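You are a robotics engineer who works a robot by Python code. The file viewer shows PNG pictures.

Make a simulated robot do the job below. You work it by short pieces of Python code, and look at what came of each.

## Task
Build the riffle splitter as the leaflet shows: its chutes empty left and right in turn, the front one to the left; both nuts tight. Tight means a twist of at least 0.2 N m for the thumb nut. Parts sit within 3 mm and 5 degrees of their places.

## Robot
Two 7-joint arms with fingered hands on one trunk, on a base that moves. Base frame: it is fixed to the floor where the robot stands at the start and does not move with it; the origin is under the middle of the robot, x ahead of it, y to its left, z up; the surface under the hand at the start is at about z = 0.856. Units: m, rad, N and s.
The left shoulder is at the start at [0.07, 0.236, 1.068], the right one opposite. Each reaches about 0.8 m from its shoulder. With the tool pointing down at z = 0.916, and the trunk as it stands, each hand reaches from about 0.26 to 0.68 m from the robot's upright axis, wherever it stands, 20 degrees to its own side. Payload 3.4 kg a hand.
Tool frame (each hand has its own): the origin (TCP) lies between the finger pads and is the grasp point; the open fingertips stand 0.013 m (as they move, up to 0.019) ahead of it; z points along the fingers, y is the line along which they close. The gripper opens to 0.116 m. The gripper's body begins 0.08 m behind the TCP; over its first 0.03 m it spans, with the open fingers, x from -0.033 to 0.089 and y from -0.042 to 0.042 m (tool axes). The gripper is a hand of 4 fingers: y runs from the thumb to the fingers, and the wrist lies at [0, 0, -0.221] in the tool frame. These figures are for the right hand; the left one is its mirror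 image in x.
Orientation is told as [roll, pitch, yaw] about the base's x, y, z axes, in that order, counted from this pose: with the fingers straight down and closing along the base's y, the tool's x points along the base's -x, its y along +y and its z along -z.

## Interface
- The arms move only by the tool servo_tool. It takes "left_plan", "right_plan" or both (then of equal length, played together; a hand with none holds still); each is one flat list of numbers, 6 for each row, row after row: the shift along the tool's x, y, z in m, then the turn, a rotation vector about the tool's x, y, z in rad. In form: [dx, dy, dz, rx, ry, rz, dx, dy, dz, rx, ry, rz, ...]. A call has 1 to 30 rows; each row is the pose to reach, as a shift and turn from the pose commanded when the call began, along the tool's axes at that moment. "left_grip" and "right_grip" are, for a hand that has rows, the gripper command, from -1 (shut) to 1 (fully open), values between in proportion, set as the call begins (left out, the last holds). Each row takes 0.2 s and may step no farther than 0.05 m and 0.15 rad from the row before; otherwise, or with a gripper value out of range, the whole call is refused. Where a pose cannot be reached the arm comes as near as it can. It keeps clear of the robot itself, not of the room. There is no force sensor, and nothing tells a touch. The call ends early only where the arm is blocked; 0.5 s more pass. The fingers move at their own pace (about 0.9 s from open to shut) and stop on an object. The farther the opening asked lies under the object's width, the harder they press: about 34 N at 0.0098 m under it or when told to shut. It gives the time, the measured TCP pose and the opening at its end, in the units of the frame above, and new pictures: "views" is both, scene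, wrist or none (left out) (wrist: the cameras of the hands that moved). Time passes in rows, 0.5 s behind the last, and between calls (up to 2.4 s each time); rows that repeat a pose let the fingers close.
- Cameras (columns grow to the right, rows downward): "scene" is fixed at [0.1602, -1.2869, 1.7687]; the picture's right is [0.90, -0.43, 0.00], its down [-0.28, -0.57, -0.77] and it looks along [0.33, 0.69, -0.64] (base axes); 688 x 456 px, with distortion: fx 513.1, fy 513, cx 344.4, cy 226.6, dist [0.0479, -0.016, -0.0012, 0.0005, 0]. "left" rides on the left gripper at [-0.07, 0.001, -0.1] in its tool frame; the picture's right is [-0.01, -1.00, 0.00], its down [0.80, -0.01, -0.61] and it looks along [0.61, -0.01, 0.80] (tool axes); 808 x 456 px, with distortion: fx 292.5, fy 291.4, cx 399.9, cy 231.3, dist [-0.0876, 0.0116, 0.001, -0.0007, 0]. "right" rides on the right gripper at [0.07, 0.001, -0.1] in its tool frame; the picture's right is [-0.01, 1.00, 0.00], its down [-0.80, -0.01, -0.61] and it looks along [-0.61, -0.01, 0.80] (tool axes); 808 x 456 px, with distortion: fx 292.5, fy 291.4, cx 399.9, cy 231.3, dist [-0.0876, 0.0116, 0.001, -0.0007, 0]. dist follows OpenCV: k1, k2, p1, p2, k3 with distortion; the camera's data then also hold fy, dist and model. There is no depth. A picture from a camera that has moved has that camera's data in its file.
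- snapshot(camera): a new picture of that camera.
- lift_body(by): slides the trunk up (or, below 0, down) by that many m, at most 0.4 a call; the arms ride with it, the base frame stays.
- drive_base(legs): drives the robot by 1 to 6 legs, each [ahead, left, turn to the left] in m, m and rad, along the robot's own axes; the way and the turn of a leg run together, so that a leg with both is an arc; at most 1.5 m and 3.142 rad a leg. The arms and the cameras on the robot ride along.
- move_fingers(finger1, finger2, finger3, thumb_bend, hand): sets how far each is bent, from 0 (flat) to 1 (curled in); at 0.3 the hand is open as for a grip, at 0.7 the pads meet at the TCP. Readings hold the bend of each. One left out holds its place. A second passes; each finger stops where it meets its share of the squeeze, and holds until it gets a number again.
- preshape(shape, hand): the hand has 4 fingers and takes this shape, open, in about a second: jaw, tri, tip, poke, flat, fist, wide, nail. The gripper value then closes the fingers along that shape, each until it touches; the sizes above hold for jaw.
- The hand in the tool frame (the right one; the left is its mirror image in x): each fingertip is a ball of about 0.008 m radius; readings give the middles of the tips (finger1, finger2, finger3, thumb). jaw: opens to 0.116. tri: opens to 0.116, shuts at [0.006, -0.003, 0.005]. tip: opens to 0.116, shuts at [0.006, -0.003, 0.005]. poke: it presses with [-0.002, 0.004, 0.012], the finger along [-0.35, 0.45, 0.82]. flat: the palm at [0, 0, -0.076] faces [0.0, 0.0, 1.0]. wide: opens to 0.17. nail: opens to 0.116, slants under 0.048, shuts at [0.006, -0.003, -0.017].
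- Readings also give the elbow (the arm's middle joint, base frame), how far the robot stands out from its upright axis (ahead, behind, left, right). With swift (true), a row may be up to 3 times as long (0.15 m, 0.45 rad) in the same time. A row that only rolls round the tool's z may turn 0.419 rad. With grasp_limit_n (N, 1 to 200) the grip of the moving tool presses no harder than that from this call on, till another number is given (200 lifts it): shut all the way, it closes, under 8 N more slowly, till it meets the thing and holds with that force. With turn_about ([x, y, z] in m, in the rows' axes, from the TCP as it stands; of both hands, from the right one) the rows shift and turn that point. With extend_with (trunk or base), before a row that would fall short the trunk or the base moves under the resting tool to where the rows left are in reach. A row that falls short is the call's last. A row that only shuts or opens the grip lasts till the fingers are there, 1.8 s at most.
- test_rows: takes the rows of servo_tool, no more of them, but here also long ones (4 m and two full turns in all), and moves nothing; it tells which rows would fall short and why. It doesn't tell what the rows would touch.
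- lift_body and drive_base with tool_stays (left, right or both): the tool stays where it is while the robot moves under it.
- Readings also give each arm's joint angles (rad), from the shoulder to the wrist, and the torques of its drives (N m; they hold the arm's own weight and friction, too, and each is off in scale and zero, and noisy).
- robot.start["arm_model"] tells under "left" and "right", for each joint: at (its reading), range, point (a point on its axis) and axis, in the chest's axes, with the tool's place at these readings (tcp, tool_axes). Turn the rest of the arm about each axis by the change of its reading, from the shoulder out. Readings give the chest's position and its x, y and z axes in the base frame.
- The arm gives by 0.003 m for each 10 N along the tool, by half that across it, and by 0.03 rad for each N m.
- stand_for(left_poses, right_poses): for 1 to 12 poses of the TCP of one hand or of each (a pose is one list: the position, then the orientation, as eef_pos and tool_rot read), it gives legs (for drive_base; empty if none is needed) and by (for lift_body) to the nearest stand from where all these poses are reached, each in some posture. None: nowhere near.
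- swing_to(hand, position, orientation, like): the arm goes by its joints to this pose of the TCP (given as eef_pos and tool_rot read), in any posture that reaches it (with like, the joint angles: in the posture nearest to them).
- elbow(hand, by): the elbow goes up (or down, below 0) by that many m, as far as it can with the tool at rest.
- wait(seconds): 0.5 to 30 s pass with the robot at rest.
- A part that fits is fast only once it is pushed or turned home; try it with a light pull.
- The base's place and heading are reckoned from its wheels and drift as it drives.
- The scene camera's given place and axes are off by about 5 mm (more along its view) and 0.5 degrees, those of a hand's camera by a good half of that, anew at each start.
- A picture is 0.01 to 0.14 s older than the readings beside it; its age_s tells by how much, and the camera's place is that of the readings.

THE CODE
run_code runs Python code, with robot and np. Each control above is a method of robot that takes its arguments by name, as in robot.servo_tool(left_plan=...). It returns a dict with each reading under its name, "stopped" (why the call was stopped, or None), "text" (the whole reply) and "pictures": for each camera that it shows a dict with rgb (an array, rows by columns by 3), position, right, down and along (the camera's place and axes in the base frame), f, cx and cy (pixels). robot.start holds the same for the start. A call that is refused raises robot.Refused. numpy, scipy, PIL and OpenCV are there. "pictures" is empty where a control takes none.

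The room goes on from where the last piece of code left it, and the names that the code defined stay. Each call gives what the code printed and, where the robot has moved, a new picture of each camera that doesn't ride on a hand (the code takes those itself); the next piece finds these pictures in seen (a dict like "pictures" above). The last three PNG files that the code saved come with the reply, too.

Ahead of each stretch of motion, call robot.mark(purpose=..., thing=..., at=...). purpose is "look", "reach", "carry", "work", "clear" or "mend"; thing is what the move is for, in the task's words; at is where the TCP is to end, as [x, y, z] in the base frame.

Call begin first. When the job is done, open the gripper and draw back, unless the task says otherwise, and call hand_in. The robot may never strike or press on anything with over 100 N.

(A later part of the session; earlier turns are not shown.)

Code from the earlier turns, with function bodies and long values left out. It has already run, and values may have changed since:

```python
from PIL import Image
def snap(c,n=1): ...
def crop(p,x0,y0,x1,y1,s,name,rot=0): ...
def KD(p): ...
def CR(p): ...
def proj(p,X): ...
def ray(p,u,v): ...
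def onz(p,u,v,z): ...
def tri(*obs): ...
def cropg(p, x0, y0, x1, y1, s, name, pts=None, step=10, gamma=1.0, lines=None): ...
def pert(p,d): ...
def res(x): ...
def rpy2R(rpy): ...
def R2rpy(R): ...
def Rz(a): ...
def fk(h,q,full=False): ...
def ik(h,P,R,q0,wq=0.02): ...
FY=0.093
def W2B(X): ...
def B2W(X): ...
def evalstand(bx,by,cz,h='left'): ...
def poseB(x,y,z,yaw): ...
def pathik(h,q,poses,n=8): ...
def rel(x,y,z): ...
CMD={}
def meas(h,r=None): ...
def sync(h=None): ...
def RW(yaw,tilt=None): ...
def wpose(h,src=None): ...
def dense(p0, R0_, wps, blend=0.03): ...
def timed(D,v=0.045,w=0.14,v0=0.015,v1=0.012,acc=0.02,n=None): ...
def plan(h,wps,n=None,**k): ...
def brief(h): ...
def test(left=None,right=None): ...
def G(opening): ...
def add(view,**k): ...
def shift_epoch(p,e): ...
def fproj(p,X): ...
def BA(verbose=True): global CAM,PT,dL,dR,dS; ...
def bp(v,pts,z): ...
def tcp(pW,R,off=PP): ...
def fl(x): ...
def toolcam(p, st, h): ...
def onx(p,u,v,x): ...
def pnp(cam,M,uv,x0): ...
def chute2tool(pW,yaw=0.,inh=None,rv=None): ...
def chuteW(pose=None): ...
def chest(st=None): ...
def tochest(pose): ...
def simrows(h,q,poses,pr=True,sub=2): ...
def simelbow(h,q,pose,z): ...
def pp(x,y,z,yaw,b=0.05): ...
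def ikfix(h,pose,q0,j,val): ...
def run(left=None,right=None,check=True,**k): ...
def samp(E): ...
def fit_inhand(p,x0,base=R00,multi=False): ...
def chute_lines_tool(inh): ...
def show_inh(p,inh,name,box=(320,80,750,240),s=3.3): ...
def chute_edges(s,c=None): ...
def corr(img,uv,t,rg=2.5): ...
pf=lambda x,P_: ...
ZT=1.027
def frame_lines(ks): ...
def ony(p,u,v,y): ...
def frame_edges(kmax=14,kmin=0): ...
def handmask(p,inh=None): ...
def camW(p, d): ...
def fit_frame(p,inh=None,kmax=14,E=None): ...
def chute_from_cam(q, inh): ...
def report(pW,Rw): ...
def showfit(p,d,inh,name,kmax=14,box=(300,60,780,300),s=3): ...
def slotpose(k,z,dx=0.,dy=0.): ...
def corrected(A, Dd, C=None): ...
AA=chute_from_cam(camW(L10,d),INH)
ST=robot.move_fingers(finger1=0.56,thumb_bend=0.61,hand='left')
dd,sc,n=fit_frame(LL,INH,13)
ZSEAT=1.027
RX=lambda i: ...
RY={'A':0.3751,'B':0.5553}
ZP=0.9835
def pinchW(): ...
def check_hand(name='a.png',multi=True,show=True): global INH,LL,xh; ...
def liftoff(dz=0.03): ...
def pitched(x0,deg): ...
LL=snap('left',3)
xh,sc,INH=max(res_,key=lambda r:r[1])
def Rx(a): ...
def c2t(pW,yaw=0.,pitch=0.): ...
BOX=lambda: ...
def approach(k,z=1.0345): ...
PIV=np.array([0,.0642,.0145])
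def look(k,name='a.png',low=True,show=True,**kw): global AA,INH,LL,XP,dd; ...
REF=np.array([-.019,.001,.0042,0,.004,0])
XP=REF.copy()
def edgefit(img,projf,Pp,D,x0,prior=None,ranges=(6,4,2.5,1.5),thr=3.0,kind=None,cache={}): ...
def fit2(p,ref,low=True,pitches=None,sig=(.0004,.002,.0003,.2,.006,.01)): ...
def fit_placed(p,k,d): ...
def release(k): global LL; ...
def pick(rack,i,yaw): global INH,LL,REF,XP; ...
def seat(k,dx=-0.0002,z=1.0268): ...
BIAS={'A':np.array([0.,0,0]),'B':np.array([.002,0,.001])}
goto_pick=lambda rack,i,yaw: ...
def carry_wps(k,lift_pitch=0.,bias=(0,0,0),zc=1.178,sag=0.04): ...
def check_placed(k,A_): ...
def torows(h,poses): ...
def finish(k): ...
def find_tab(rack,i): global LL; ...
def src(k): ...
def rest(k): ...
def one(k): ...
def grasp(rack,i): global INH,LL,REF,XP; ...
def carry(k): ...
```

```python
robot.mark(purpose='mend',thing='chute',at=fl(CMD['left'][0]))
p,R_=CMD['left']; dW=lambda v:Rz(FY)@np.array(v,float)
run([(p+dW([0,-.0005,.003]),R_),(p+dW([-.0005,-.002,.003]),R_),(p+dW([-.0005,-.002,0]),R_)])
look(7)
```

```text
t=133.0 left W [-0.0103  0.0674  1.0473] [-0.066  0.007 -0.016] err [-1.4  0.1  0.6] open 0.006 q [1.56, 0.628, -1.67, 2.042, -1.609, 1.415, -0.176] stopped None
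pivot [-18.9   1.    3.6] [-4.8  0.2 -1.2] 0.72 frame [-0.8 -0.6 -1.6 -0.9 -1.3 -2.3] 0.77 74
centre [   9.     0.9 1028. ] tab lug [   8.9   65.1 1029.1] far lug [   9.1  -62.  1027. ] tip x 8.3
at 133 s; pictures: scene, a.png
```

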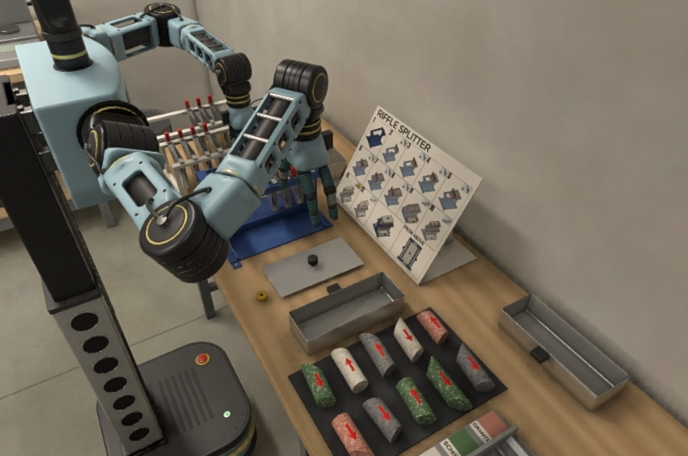

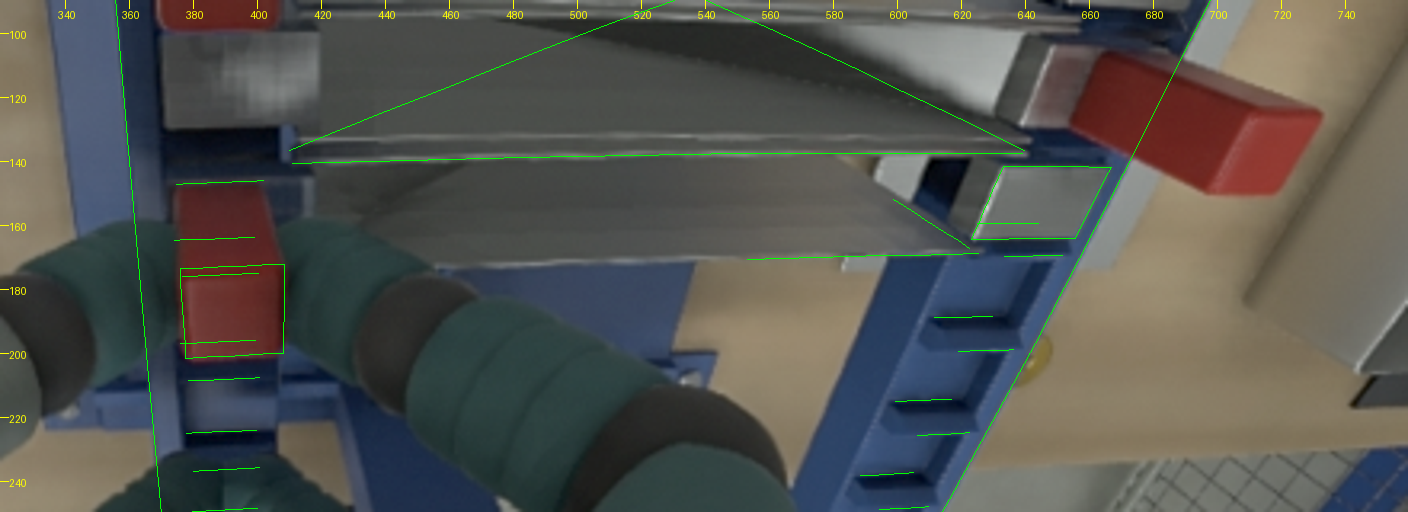

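```python
check_placed(7,release(7)); Image.open('b.png').save('a.png'); one(6)
```

```text
placed 7 want x 9 0.84 0.81 centre [   9.3    1.6 1027.2] tab lug [   9.2   65.8 1027.3] far lug [   9.4  -61.4 1027. ] tip x 9.8
rows 25
t=140.1 left W [-0.0117  0.3751  0.9878] [ 0.     -0.001   3.1362] err [ 0.3  0.5 -0.2] open 0.026 q [1.428, 1.482, -1.737, 2.033, -1.723, 1.3, 2.136] stopped None
tab [-18.8  -1.5   3.2] [ 0.1  0.2 -0.3] 0.75
gripped [-19.3  -0.7   3.5] [ 0.2  0.3 -0.3] 0.7 0.0069
pivot [-18.8   0.2   3.1] [9.  0.2 0.2] 0.82 frame [ 0.7  1.2 -1.2 -1.1 -1.1  0.9] 0.74 61
centre [ -13.9   -6.1 1036. ] tab lug [ -14.4  -70.2 1038.7] far lug [ -13.3   56.8 1033.3] tip x -13.1
t=150.0 left W [-0.0279 -0.0647  1.0463] [0.157 0.002 0.005] err [-0.9 -0.4  0.3] open 0.007 q [1.648, -0.033, -1.756, 1.578, -1.491, 1.539, 0.026] stopped None
pivot [-18.7  -0.7   3.1] [8.7 0.1 0.3] 0.77 frame [-0.1  1.5 -0.1 -0.2 -1.4 -0.2] 0.7 51
centre [  -8.8   -0.7 1029.1] tab lug [  -9.   -64.9 1028.6] far lug [  -8.7   62.3 1029.7] tip x -8.8
placed 6 want x -9 0.82 0.86 centre [  -8.8   -0.9 1027.5] tab lug [  -8.4  -65.1 1027.8] far lug [  -9.1   62.1 1027.2] tip x -8.6
at 151 s; pictures: scene, a.png, b.png
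```

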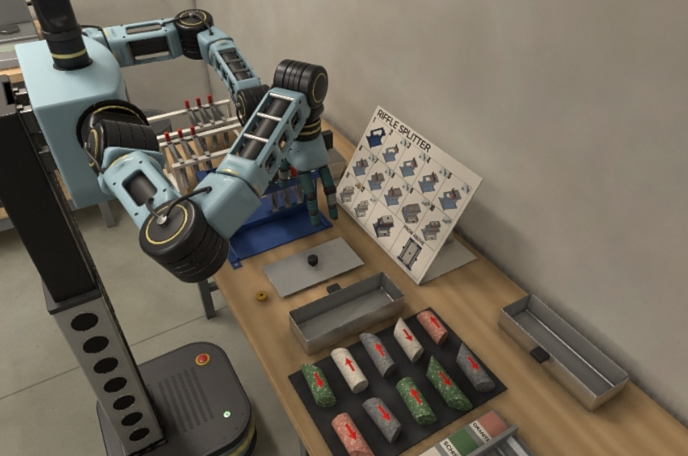

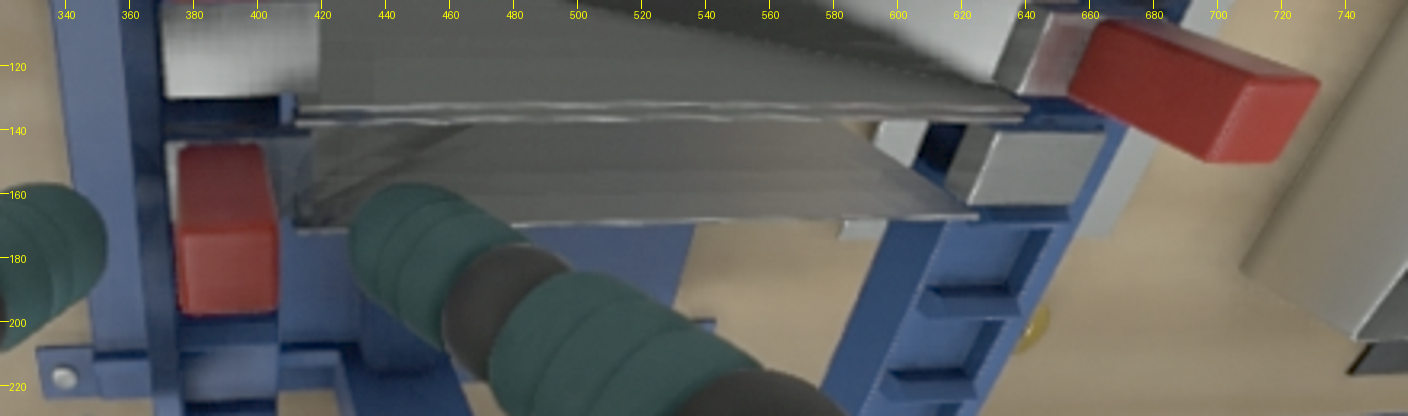

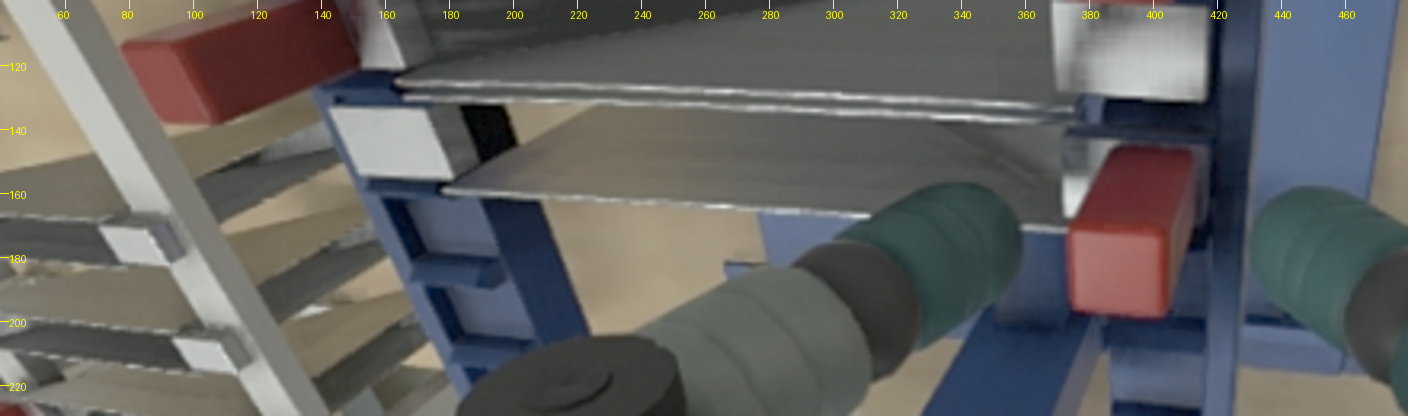

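```python
_fe=frame_edges
def frame_edges(kmax=14,kmin=0):
    E=_fe(kmax,kmin); E.append(((-.127,-.078,ZT),(-.127,.078,ZT),10))
    if kmax<12: E=[e for e in E if e[0][0]<.12]
    return E
one(5); Image.open('b.png').save('a.png'); one(4)
```

```text
rows 18
t=155.9 left W [-0.0508  0.557   0.9847] [ 0.002 -0.001  0.001] err [-1.3  1.7 -2.3] open 0.0261 q [1.593, 1.733, -1.887, 1.679, -1.609, 1.278, -1.62] stopped None
tab [-19.8  -0.3   1.4] [ 0.3  0.2 -0.2] 0.84
gripped [-19.5   1.1   1.3] [ 0.2  0.2 -0.1] 0.8 0.0077
pivot [-19.6   1.2   1.2] [-2.4 -0.1 -0.1] 0.75 frame [-0.7 -1.1  0.2 -0.3 -1.2 -0.1] 0.72 48
centre [ -31.2    1.5 1040.1] tab lug [ -31.    65.7 1039.7] far lug [ -31.4  -61.5 1040.5] tip x -30.8
t=163.6 left W [-0.0457  0.0671  1.0428] [-0.048 -0.001 -0.005] err [ 1.   0.6 -0.6] open 0.0079 q [1.677, 0.621, -1.801, 2.173, -1.593, 1.335, -0.033] stopped None
pivot [-19.3   1.2   1.1] [-1.9 -0.1 -0.4] 0.8 frame [ 0.6 -0.4  0.4 -0.6 -1.4 -0. ] 0.78 57
centre [ -26.8    1.1 1028.4] tab lug [ -26.9   65.3 1027.5] far lug [ -26.8  -61.9 1029.2] tip x -26.3
placed 5 want x -27 0.81 0.83 centre [ -26.7    1.4 1027.5] tab lug [ -26.2   65.6 1028.2] far lug [ -27.3  -61.6 1026.9] tip x -26.7
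rows 25
t=171.1 left W [-0.0499  0.3758  0.9876] [-0.002 -0.002 -3.14 ] err [ 1.   1.2 -0.4] open 0.0269 q [1.583, 1.614, -1.909, 2.178, -1.763, 1.307, 2.157] stopped None
tab [-19.4  -0.2   3.7] [ 0.   0.3 -0. ] 0.75
gripped [-19.5  -1.1   3.9] [ 0.1  0.3 -0.1] 0.76 0.0067
pivot [-18.9  -0.4   3.5] [9.9 0.2 0.8] 0.81 frame [ 0.6  0.7 -0.9  0.1 -1.1 -0. ] 0.8 41
centre [ -49.7   -6.9 1037.2] tab lug [ -50.8  -70.9 1041.3] far lug [ -48.6   56.  1033.2] tip x -48.9
t=180.9 left W [-0.0622 -0.0638  1.0438] [ 0.174 -0.008  0.014] err [ 0.7 -0.1 -0.1] open 0.0077 q [1.641, -0.042, -1.747, 1.688, -1.503, 1.555, 0.157] stopped None
pivot [-18.6  -1.3   3.5] [9.6 0.4 0.7] 0.82 frame [ 0.4  2.3 -0.2  0.8 -1.9 -0.2] 0.71 42
centre [ -44.6   -0.9 1026.9] tab lug [ -44.7  -65.1 1026.5] far lug [ -44.5   62.1 1027.3] tip x -44.6
placed 4 want x -45 0.81 0.86 centre [ -44.9   -0.2 1027.2] tab lug [ -44.7  -64.4 1027.3] far lug [ -45.1   62.8 1027.1] tip x -45.0
at 182 s; pictures: scene, a.png, b.png
```

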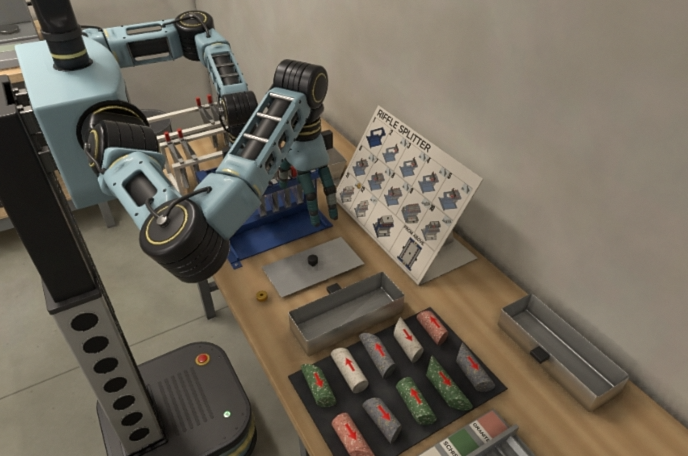

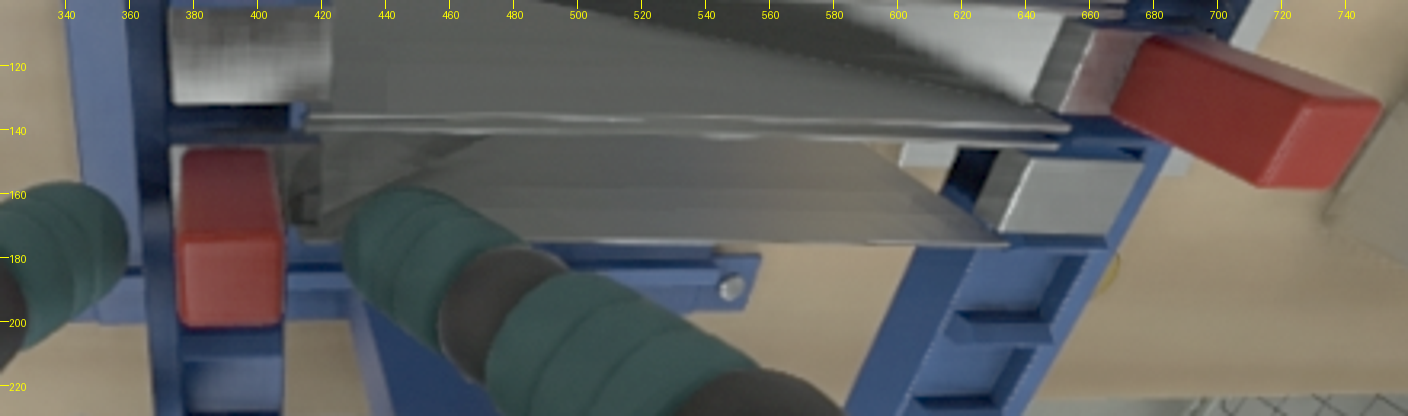

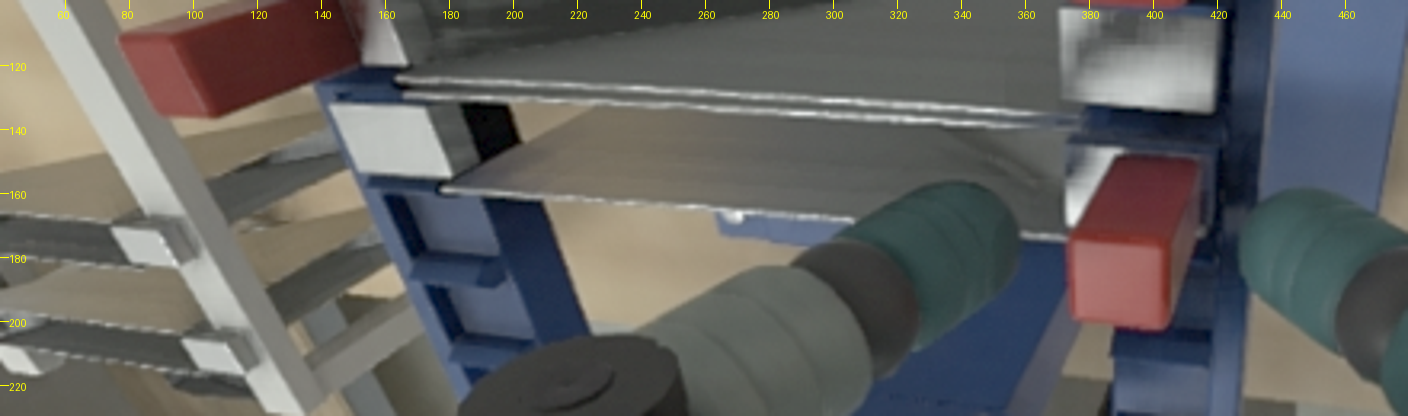

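```python
BIAS['B']=np.array([0,0.0005,-.0007])
def carry(k):
    w=carry_wps(k,0,(0,0,-0.001 if k%2 else -0.005),sag=0.045 if k%2 else 0.13); robot.mark(purpose='carry',thing='chute',at=fl(c2t(slotpose(k,ZSEAT)[0],0 if k%2 else -np.pi)[0]))
    pl=plan('left',w,w=0.148,v=0.048,v1=0.006,v0=0.01); run(pl,quiet=True)
def rest(k):
    carry(k); XP[3]=np.radians(-3 if k%2 else 9); look(k,show=False)
    pW,Rw=AA; e=pW-slotpose(k,1.042,-0.004,0.003)[0]
    if np.abs(e).max()>0.008 or abs(XP[3])>0.24: showfit(LL,dd,INH,'a.png',k,box=BOX(),s=3.2); raise RuntimeError('off')
    finish(k)
one(3); Image.open('b.png').save('a.png'); one(2)
```

```text
rows 18
t=187.0 left W [-0.0113  0.5563  0.9898] [0.004 0.    0.002] err [-0.6  1.5  1.1] open 0.0259 q [1.445, 1.587, -1.735, 1.545, -1.566, 1.279, -1.613] stopped None
tab [-17.6   0.7   5.7] [ 0.5  0.1 -0.1] 0.84
gripped [-17.6   1.4   5.3] [ 0.3  0.1 -0.1] 0.81 0.0046
pivot [-18.1   1.1   5.1] [-5.2 -0.3 -1.1] 0.79 frame [-0.2 -0.3 -0.4  0.6 -1.5 -1. ] 0.73 42
centre [ -64.4    2.6 1039. ] tab lug [ -65.1   66.7 1042.5] far lug [ -63.6  -60.3 1035.5] tip x -62.7
t=195.2 left W [-0.0825  0.0678  1.0466] [-0.096  0.011 -0.013] err [0.  1.  1.3] open 0.0053 q [1.571, 0.695, -1.7, 2.313, -1.655, 1.379, 0.035] stopped None
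pivot [-18.    1.4   5.3] [-5.3  0.1 -1.2] 0.75 frame [ 0.4 -0.4 -0.8 -0.3 -1.4 -0.6] 0.81 45
centre [ -63.9    1.  1026.2] tab lug [ -64.2   65.2 1026.1] far lug [ -63.6  -62.  1026.4] tip x -64.6
placed 3 want x -63 0.83 0.85 centre [ -63.5    1.5 1027.2] tab lug [ -63.6   65.7 1027.3] far lug [ -63.4  -61.5 1027.1] tip x -63.2
rows 25
t=202.4 left W [-0.0906  0.375   0.9881] [-0.003   0.      3.1382] err [-0.8  0.4  0.1] open 0.0265 q [1.429, 1.758, -1.794, 2.323, -1.808, 1.292, 2.161] stopped None
tab [-17.5  -1.4   3.7] [-0.1  0.2 -0.3] 0.74
gripped [-17.6  -1.    3.7] [-0.   0.2 -0.3] 0.75 0.0073
pivot [-16.9  -1.3   3.3] [8.  0.1 1.2] 0.79 frame [ 0.9 -0.1 -0.1  0.5 -1.   0.2] 0.73 30
centre [ -82.5   -4.1 1039.9] tab lug [ -84.2  -68.3 1040.6] far lug [ -80.9   58.8 1039.3] tip x -80.9
t=212.4 left W [-0.1003 -0.0648  1.047 ] [ 0.141 -0.005  0.021] err [-0.8  0.9  2.9] open 0.0055 q [1.669, -0.038, -1.754, 1.813, -1.489, 1.501, 0.283] stopped None
pivot [-16.9  -1.3   3.4] [7.8 0.2 1.3] 0.76 frame [ 0.8  1.6 -0.8  0.3 -1.  -0.1] 0.72 32
centre [ -82.3   -1.3 1030.2] tab lug [ -82.4  -65.5 1029.9] far lug [ -82.2   61.7 1030.4] tip x -82.0
Traceback (most recent call last):
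  File "code69", line 11, in <module>
    one(3); Image.open('b.png').save('a.png'); one(2)
                                               ~~~^^^
  File "code63", line 30, in one
    rack,i,yaw=src(k); run(goto_pick(rack,i,yaw)); grasp(rack,i); rest(k)
                                                                  ~~~~^^^
  File "code69", line 10, in rest
    finish(k)
    ~~~~~~^^^
  File "code61", line 6, in finish
    showfit(LL,dd,INH,'a.png',k,box=BOX(),s=3.2); raise RuntimeError('not home')
                                                  ^^^^^^^^^^^^^^^^^^^^^^^^^^^^^^
RuntimeError: not home
at 212 s; pictures: scene, b.png, a.png
```

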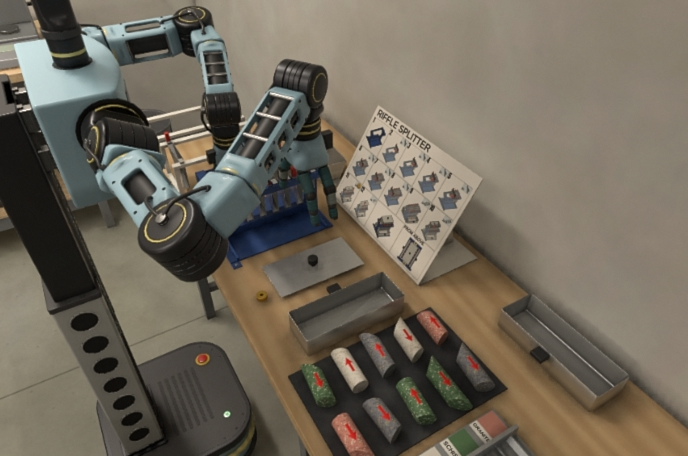

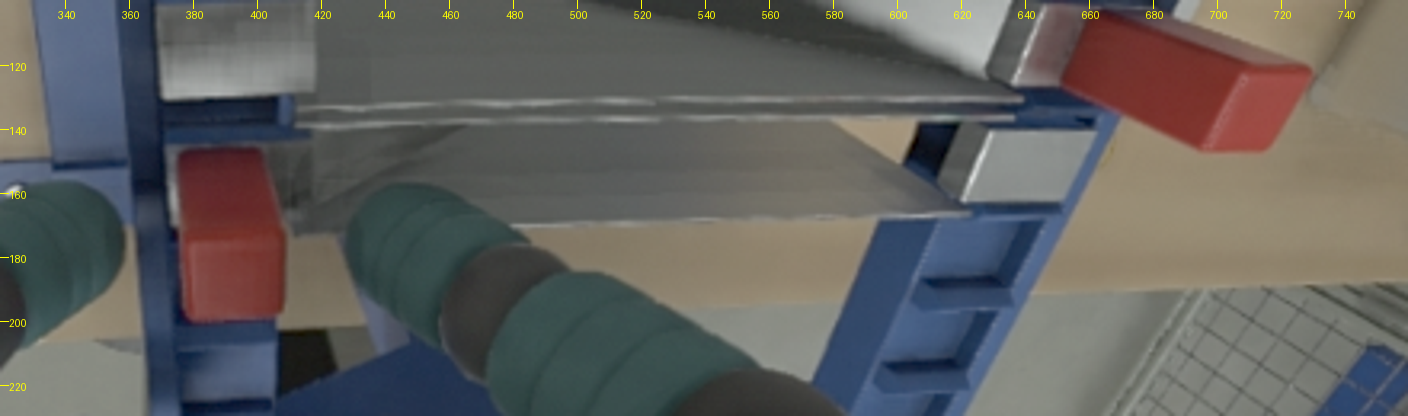

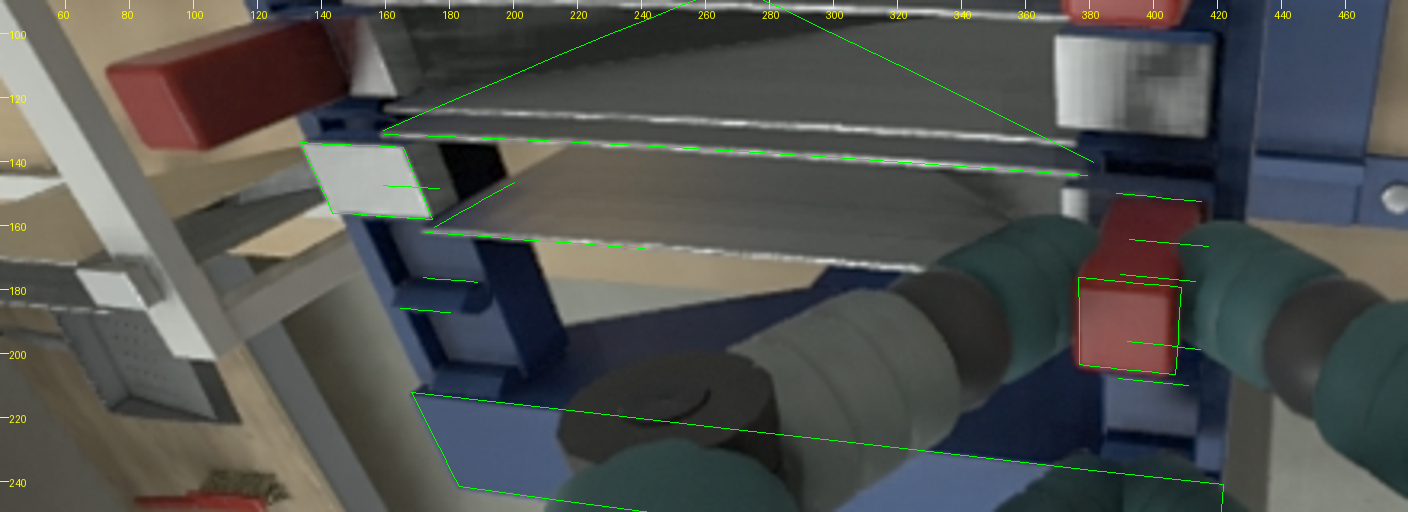

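```python
robot.mark(purpose='mend',thing='chute',at=fl(CMD['left'][0]))
p,R_=CMD['left']
run([(p+dW([.0005,.0003,.004]),R_),(p+dW([.0015,.0012,.004]),R_),(p+dW([.0015,.0012,0]),R_)])
look(2)
```

```text
t=213.5 left W [-0.099  -0.0647  1.0449] [ 0.142 -0.001  0.019] err [-0.9 -0.1  0.8] open 0.0054 q [1.663, -0.037, -1.759, 1.815, -1.492, 1.497, 0.278] stopped None
pivot [-17.6  -1.    3.6] [ 6.4 -0.   0.4] 0.76 frame [ 0.9  1.9 -0.5  1.3 -1.9  0.8] 0.68 32
centre [ -82.    -0.4 1028.3] tab lug [ -81.4  -64.6 1026.3] far lug [ -82.6   62.6 1030.2] tip x -82.2
at 214 s; pictures: scene, a.png
```

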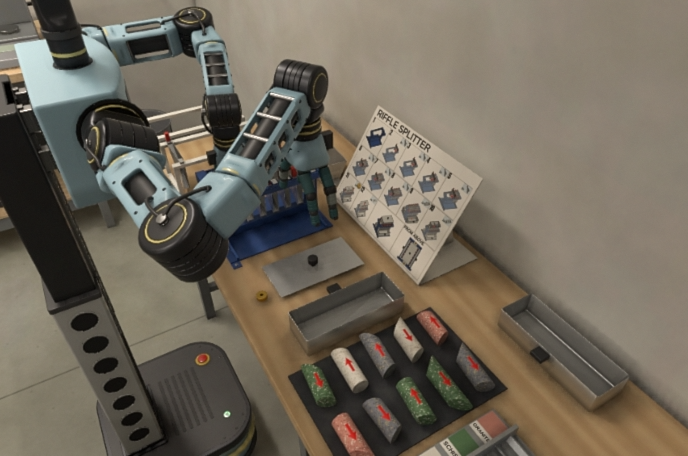

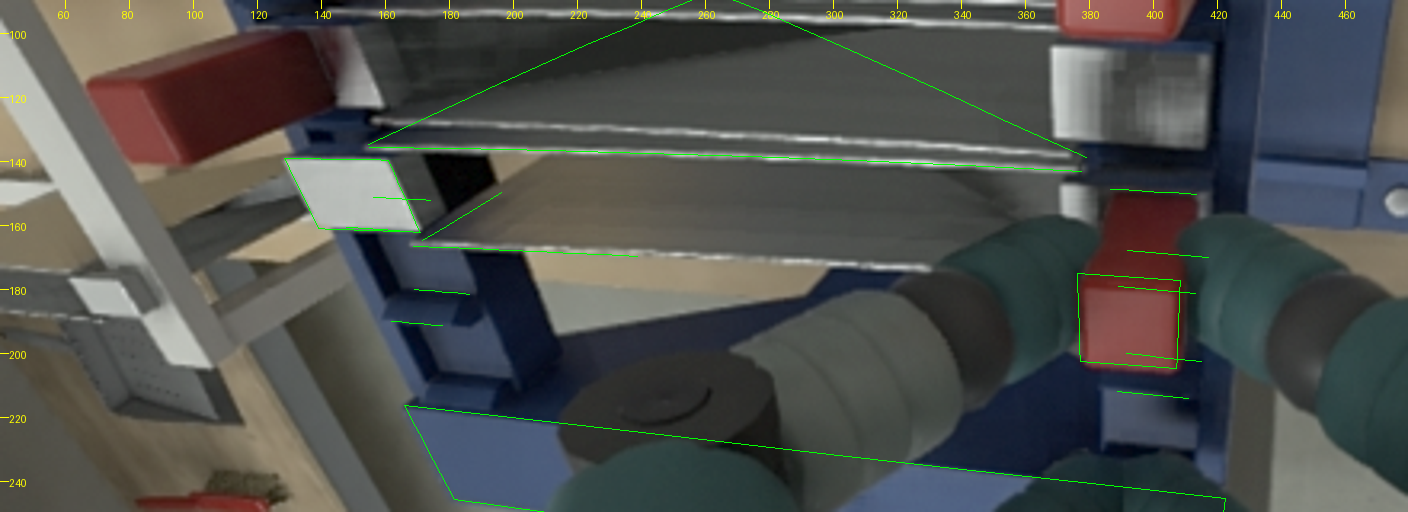

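```python
A_=release(2)
```

```text
placed 2 want x -81 0.75 0.9 centre [ -81.    -1.3 1027.7] tab lug [ -80.7  -65.5 1028.2] far lug [ -81.2   61.7 1027.2] tip x -80.8
at 215 s; pictures: scene, b.png
```

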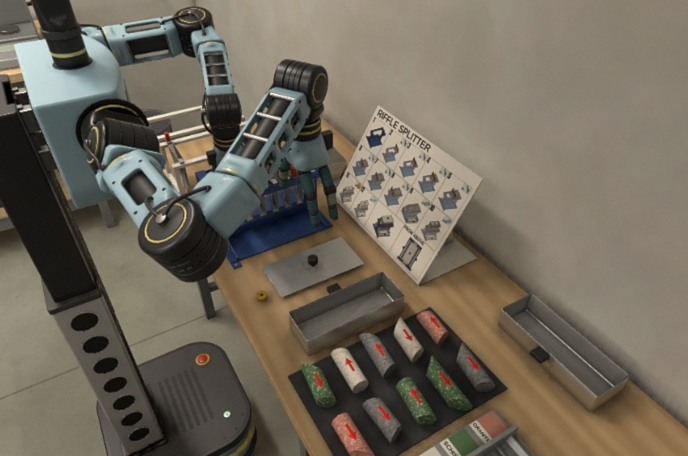

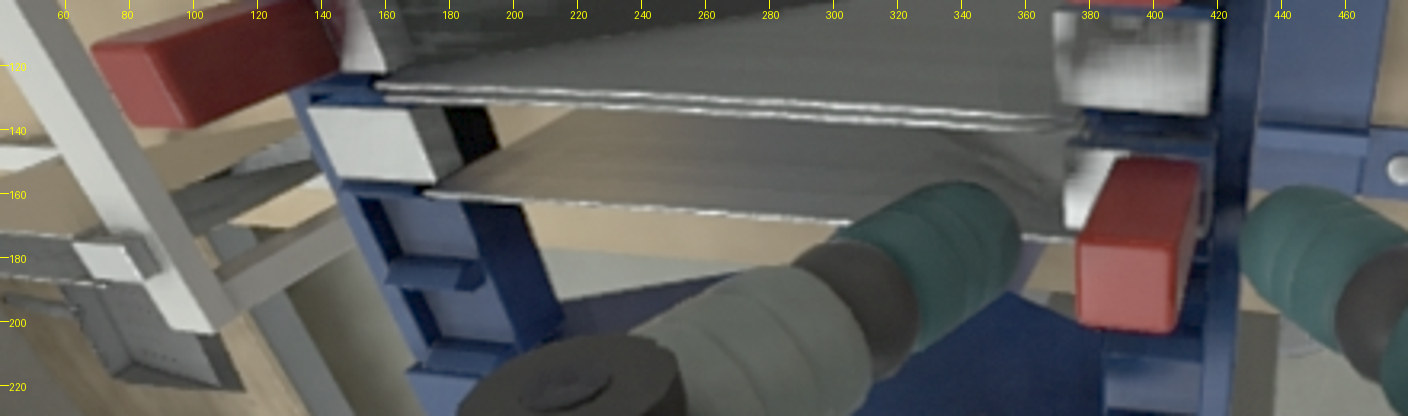

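```python
_seat=seat
seat=lambda k:_seat(k,dx=0.0003)
one(1)
```

```text
rows 18
t=219.4 left W [0.0285 0.5566 0.9909] [-0.001  0.003  0.002] err [0.3 1.8 2.2] open 0.0261 q [1.51, 1.44, -1.803, 1.381, -1.522, 1.283, -1.637] stopped None
tab [-18.4   1.    6.7] [ 0.1 -0.1  0.1] 0.84
gripped [-17.5   2.2   6. ] [-0.1 -0.1 -0.1] 0.81 0.0034
Traceback (most recent call last):
  File "code72", line 4, in <module>
    one(1)
    ~~~^^^
  File "code63", line 30, in one
    rack,i,yaw=src(k); run(goto_pick(rack,i,yaw)); grasp(rack,i); rest(k)
                                                   ~~~~~^^^^^^^^
  File "code64", line 14, in grasp
    show_inh(LL,INH,'a.png',box=BOX(),s=3); raise RuntimeError('grip')
                                            ^^^^^^^^^^^^^^^^^^^^^^^^^^
RuntimeError: grip
at 221 s; pictures: scene, a.png
```

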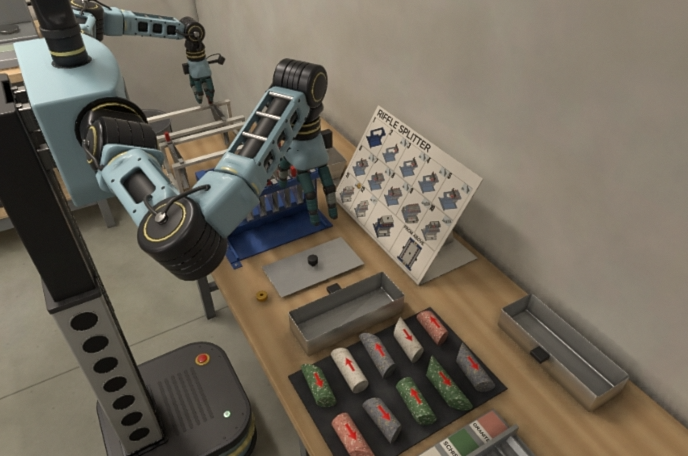

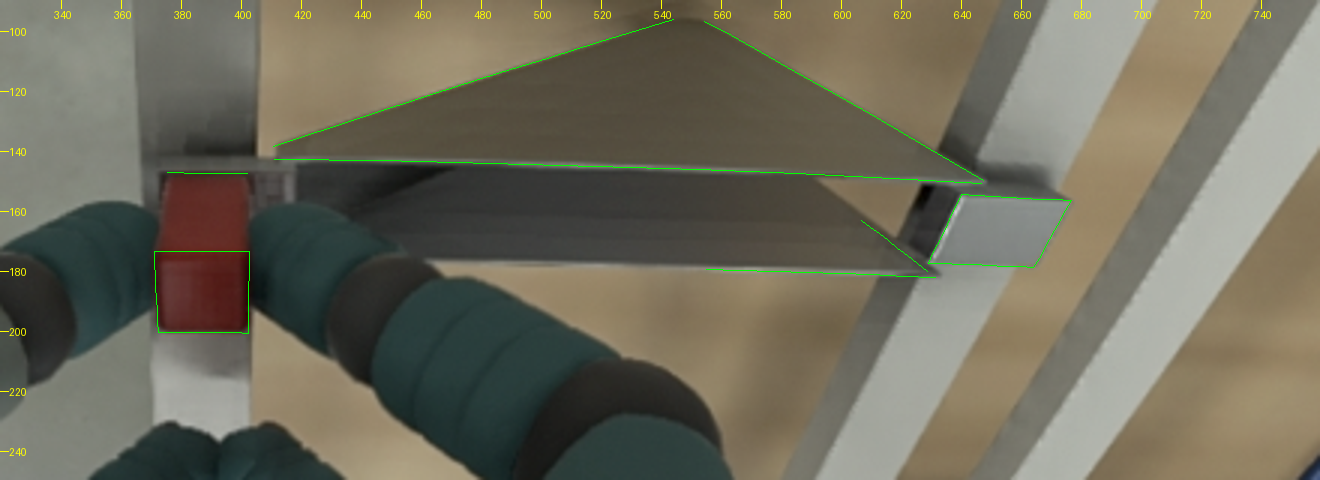

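```python
print(ST['left_fingertips'])
rest(1)
```

```text
[[-0.0192, 0.0139, 0.0045], [0.0187, 0.006, 0.0037], [0.019, -0.0053, 0.0037], [-0.0191, -0.0095, 0.0039]]
pivot [-17.7   2.7   5.8] [-2.6 -0.3 -0.1] 0.82 frame [-0.   0.4 -0.7  0.2 -2.1 -2.4] 0.78 31
centre [-101.8    3.2 1039.5] tab lug [-101.6   67.4 1039.8] far lug [-102.   -59.8 1039.3] tip x -101.3
t=227.2 left W [-0.1174  0.0653  1.049 ] [-0.049  0.008 -0.004] err [0.1 1.4 0.1] open 0.0048 q [1.798, 0.592, -1.888, 2.398, -1.585, 1.255, 0.202] stopped None
pivot [-17.4   2.7   5.7] [-2.2 -0.5 -0.5] 0.84 frame [ 0.5 -0.8 -0.7 -0.2 -2.3 -1.5] 0.76 31
centre [ -99.1    0.6 1028.6] tab lug [ -99.3   64.8 1028.1] far lug [ -98.9  -62.4 1029.1] tip x -98.4
placed 1 want x -99 0.81 0.87 centre [ -99.1    1.5 1027.1] tab lug [ -98.9   65.7 1027.5] far lug [ -99.2  -61.5 1026.6] tip x -99.1
at 229 s; pictures: scene, b.png
```

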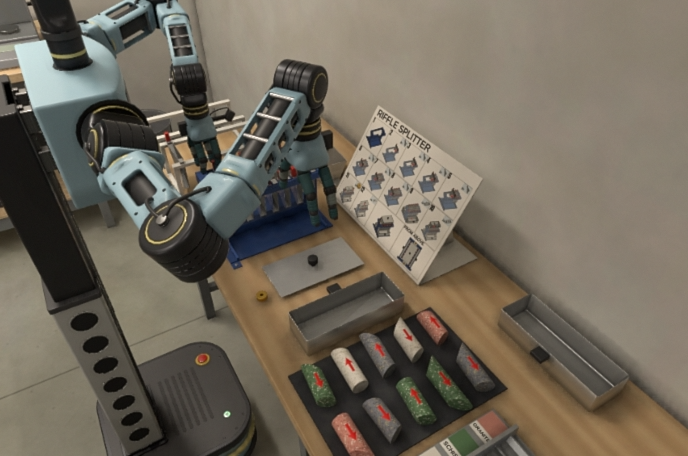

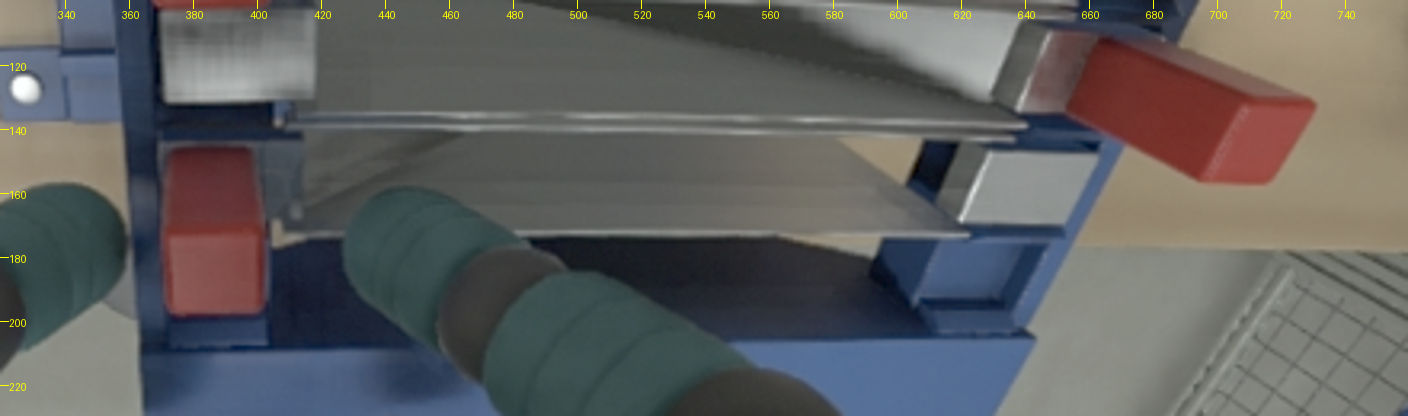

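```python
c=pinchW(); R_=CMD['left'][1]; Rp=RW(np.pi); t=np.array([RX(0),RY['A'],ZP])-[0,0.0005,0]
wps=[(tcp([c[0]+.005,c[1],1.085],R_),R_,0.015),(tcp([-0.055,0.23,1.085],RW(np.pi/2)),RW(np.pi/2),0.1),(tcp(t+[0.02,0,0.05],Rp),Rp,0.02),(tcp(t+[0.002,0,0.015],Rp),Rp,0.005),(tcp(t,Rp),Rp)]
pl=plan('left',wps,w=0.145,v1=0.008); BASE=np.diag([1.,-1,-1])
robot.mark(purpose='reach',thing='chute',at=fl(wps[-1][0]))
run(pl)
def grasp_(rack,i):
    try: grasp(rack,i)
    except RuntimeError as e:
        if str(e)!='grip' or ST['left_opening']<0.002: raise
grasp_('A',0)
pW,_=chuteW(CMD['left']); sag=0.14
w=[c2t(pW+[0.002,0.005,0.010])+(0.004,),c2t(pW+[0.03,0.008,0.10])+(0.04,),c2t([pW[0]+0.045,pW[1]+0.008,1.18],0,-0.03)+(0.04,),c2t([-0.05-0.064,0.16,1.18],-np.pi/2,-sag/2)+(0.15,),
   c2t(slotpose(0,1.18,0,0.006)[0],-np.pi,-sag)+(0.015,),c2t(slotpose(0,1.148,0,0.006)[0],-np.pi,-sag)]
robot.mark(purpose='carry',thing='chute',at=fl(c2t(slotpose(0,ZSEAT)[0],-np.pi)[0]))
run(plan('left',w,w=0.148,v=0.048,v1=0.006,v0=0.01))
XP[3]=np.radians(8); look(0,low=False,show=False)
showfit(LL,dd,INH,'a.png',0,box=(100,20,460,240),s=4)
cropg(LL,100,20,460,240,4,'b.png',gamma=0.7,step=20)
```

```text
t=234.8 left W [-0.1281  0.3759  0.9897] [ 0.001  -0.002   3.1402] err [0.  1.3 1.7] open 0.0262 q [1.822, 1.962, -2.178, 2.426, -1.918, 1.403, 2.089] stopped None
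tab [-19.3  -0.4   5.2] [ 0.   0.3 -0.1] 0.78
gripped [-19.2  -0.6   4.7] [0.2 0.3 0.1] 0.76 0.0057
t=243.2 left W [-0.1365 -0.0725  1.1584] [ 0.142 -0.008  0.   ] err [-0.3  0.   0.4] open 0.0057 q [1.89, -0.063, -1.529, 1.848, -1.22, 1.639, 0.335] stopped None
pivot [-19.6  -0.6   4.7] [10.4  0.2 -0.7] 0.76 frame [ 1.   0.2 -0.9 -0.4 -1.  -1.1] 0.79 30
centre [-116.9  -10.3 1137.2] tab lug [-116.2  -74.4 1139.5] far lug [-117.6   52.7 1135. ] tip x -116.9
at 243 s; pictures: scene, a.png, b.png
```

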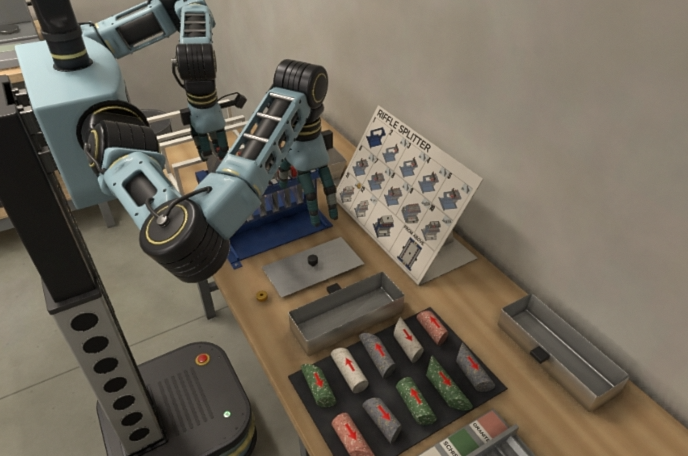

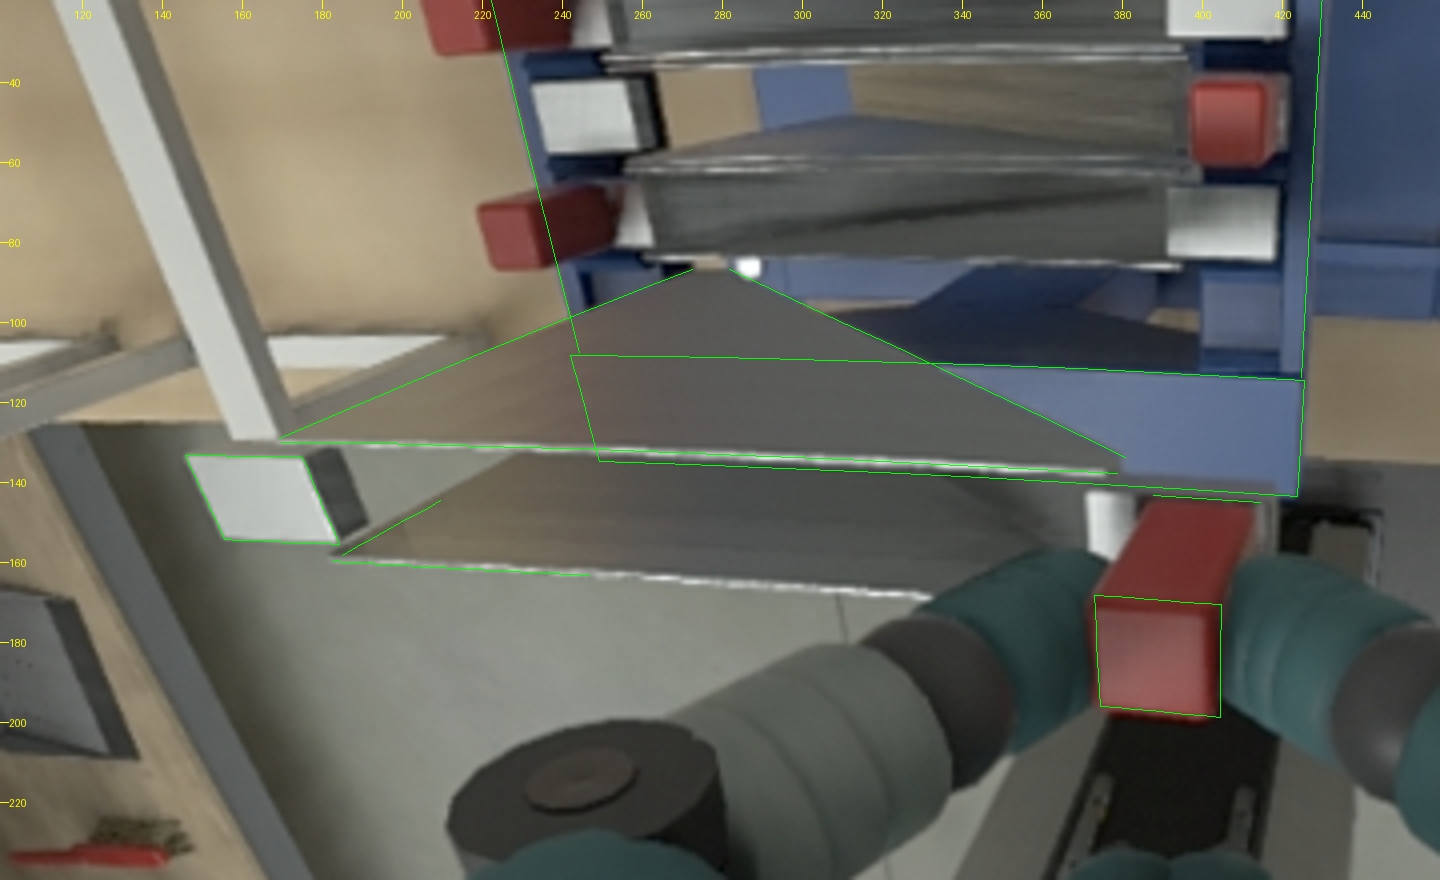

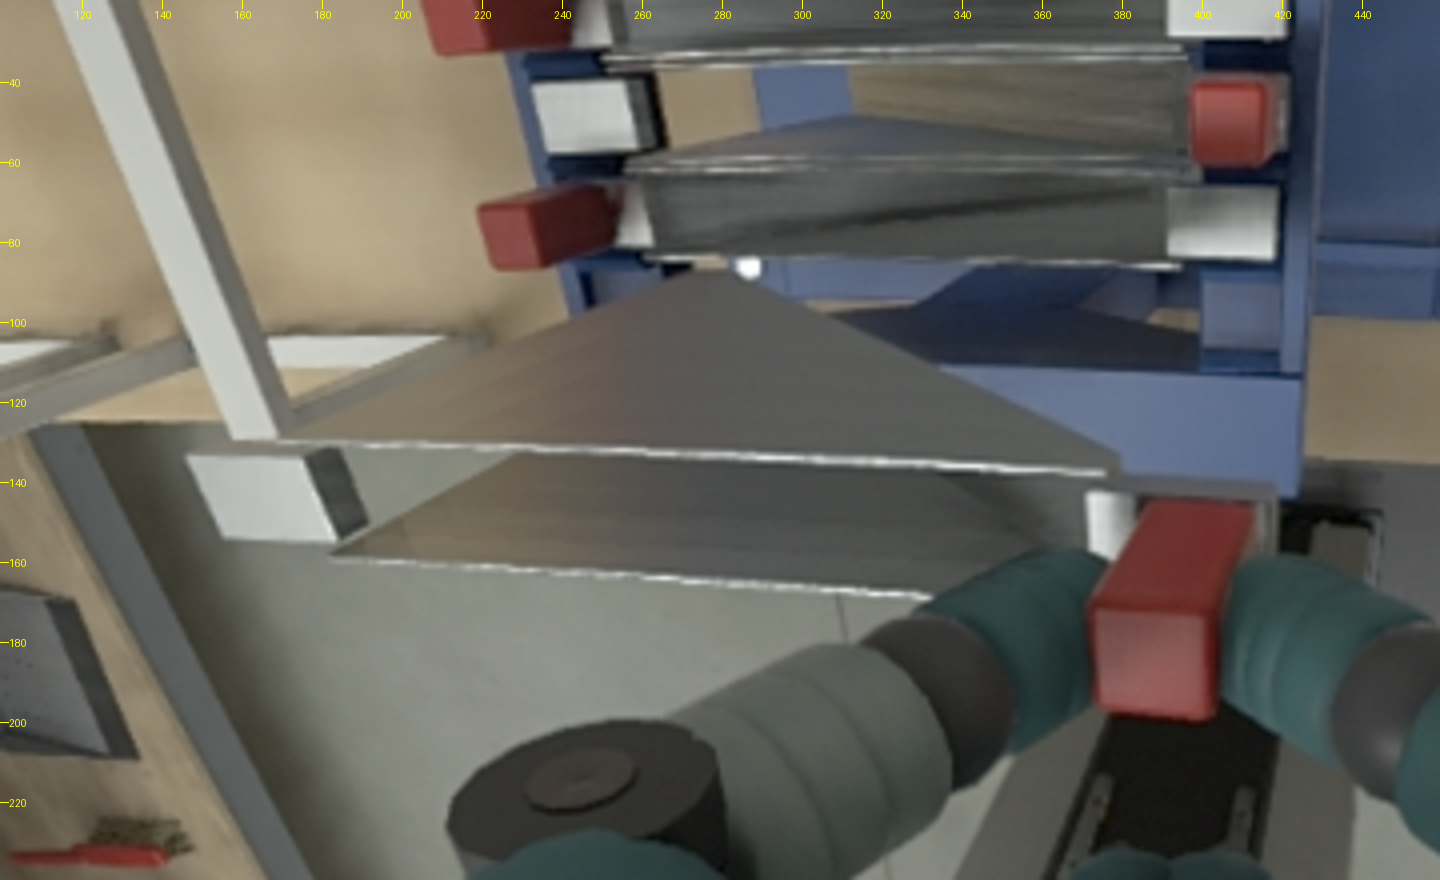

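```python
def sp0(z,dy,pitch=0.03,dx=-0.0003):
    p,R_=slotpose(0,z,dx,dy); return p,R_@Rx(pitch)
run(plan('left',[corrected(AA,sp0(1.115,0.009))],v=0.007,v0=0.005,v1=0.005))
look(0,low=True,show=False)
showfit(LL,dd,INH,'a.png',0,box=(100,40,460,240),s=3.5)
```

```text
t=244.5 left W [-0.1367 -0.0714  1.1358] [ 0.146  0.003 -0.01 ] err [0.5 0.7 0.3] open 0.0061 q [1.855, -0.065, -1.578, 1.866, -1.257, 1.602, 0.332] stopped None
pivot [-19.5  -1.    4.8] [ 9.3  0.3 -0.5] 0.77 frame [ 0.2  0.4 -1.  -0.4 -0.2 -1.2] 0.75 29
centre [-116.8   -8.8 1115. ] tab lug [-116.9  -73.  1115.9] far lug [-116.7   54.2 1114.2] tip x -117.6
at 245 s; pictures: scene, a.png
```

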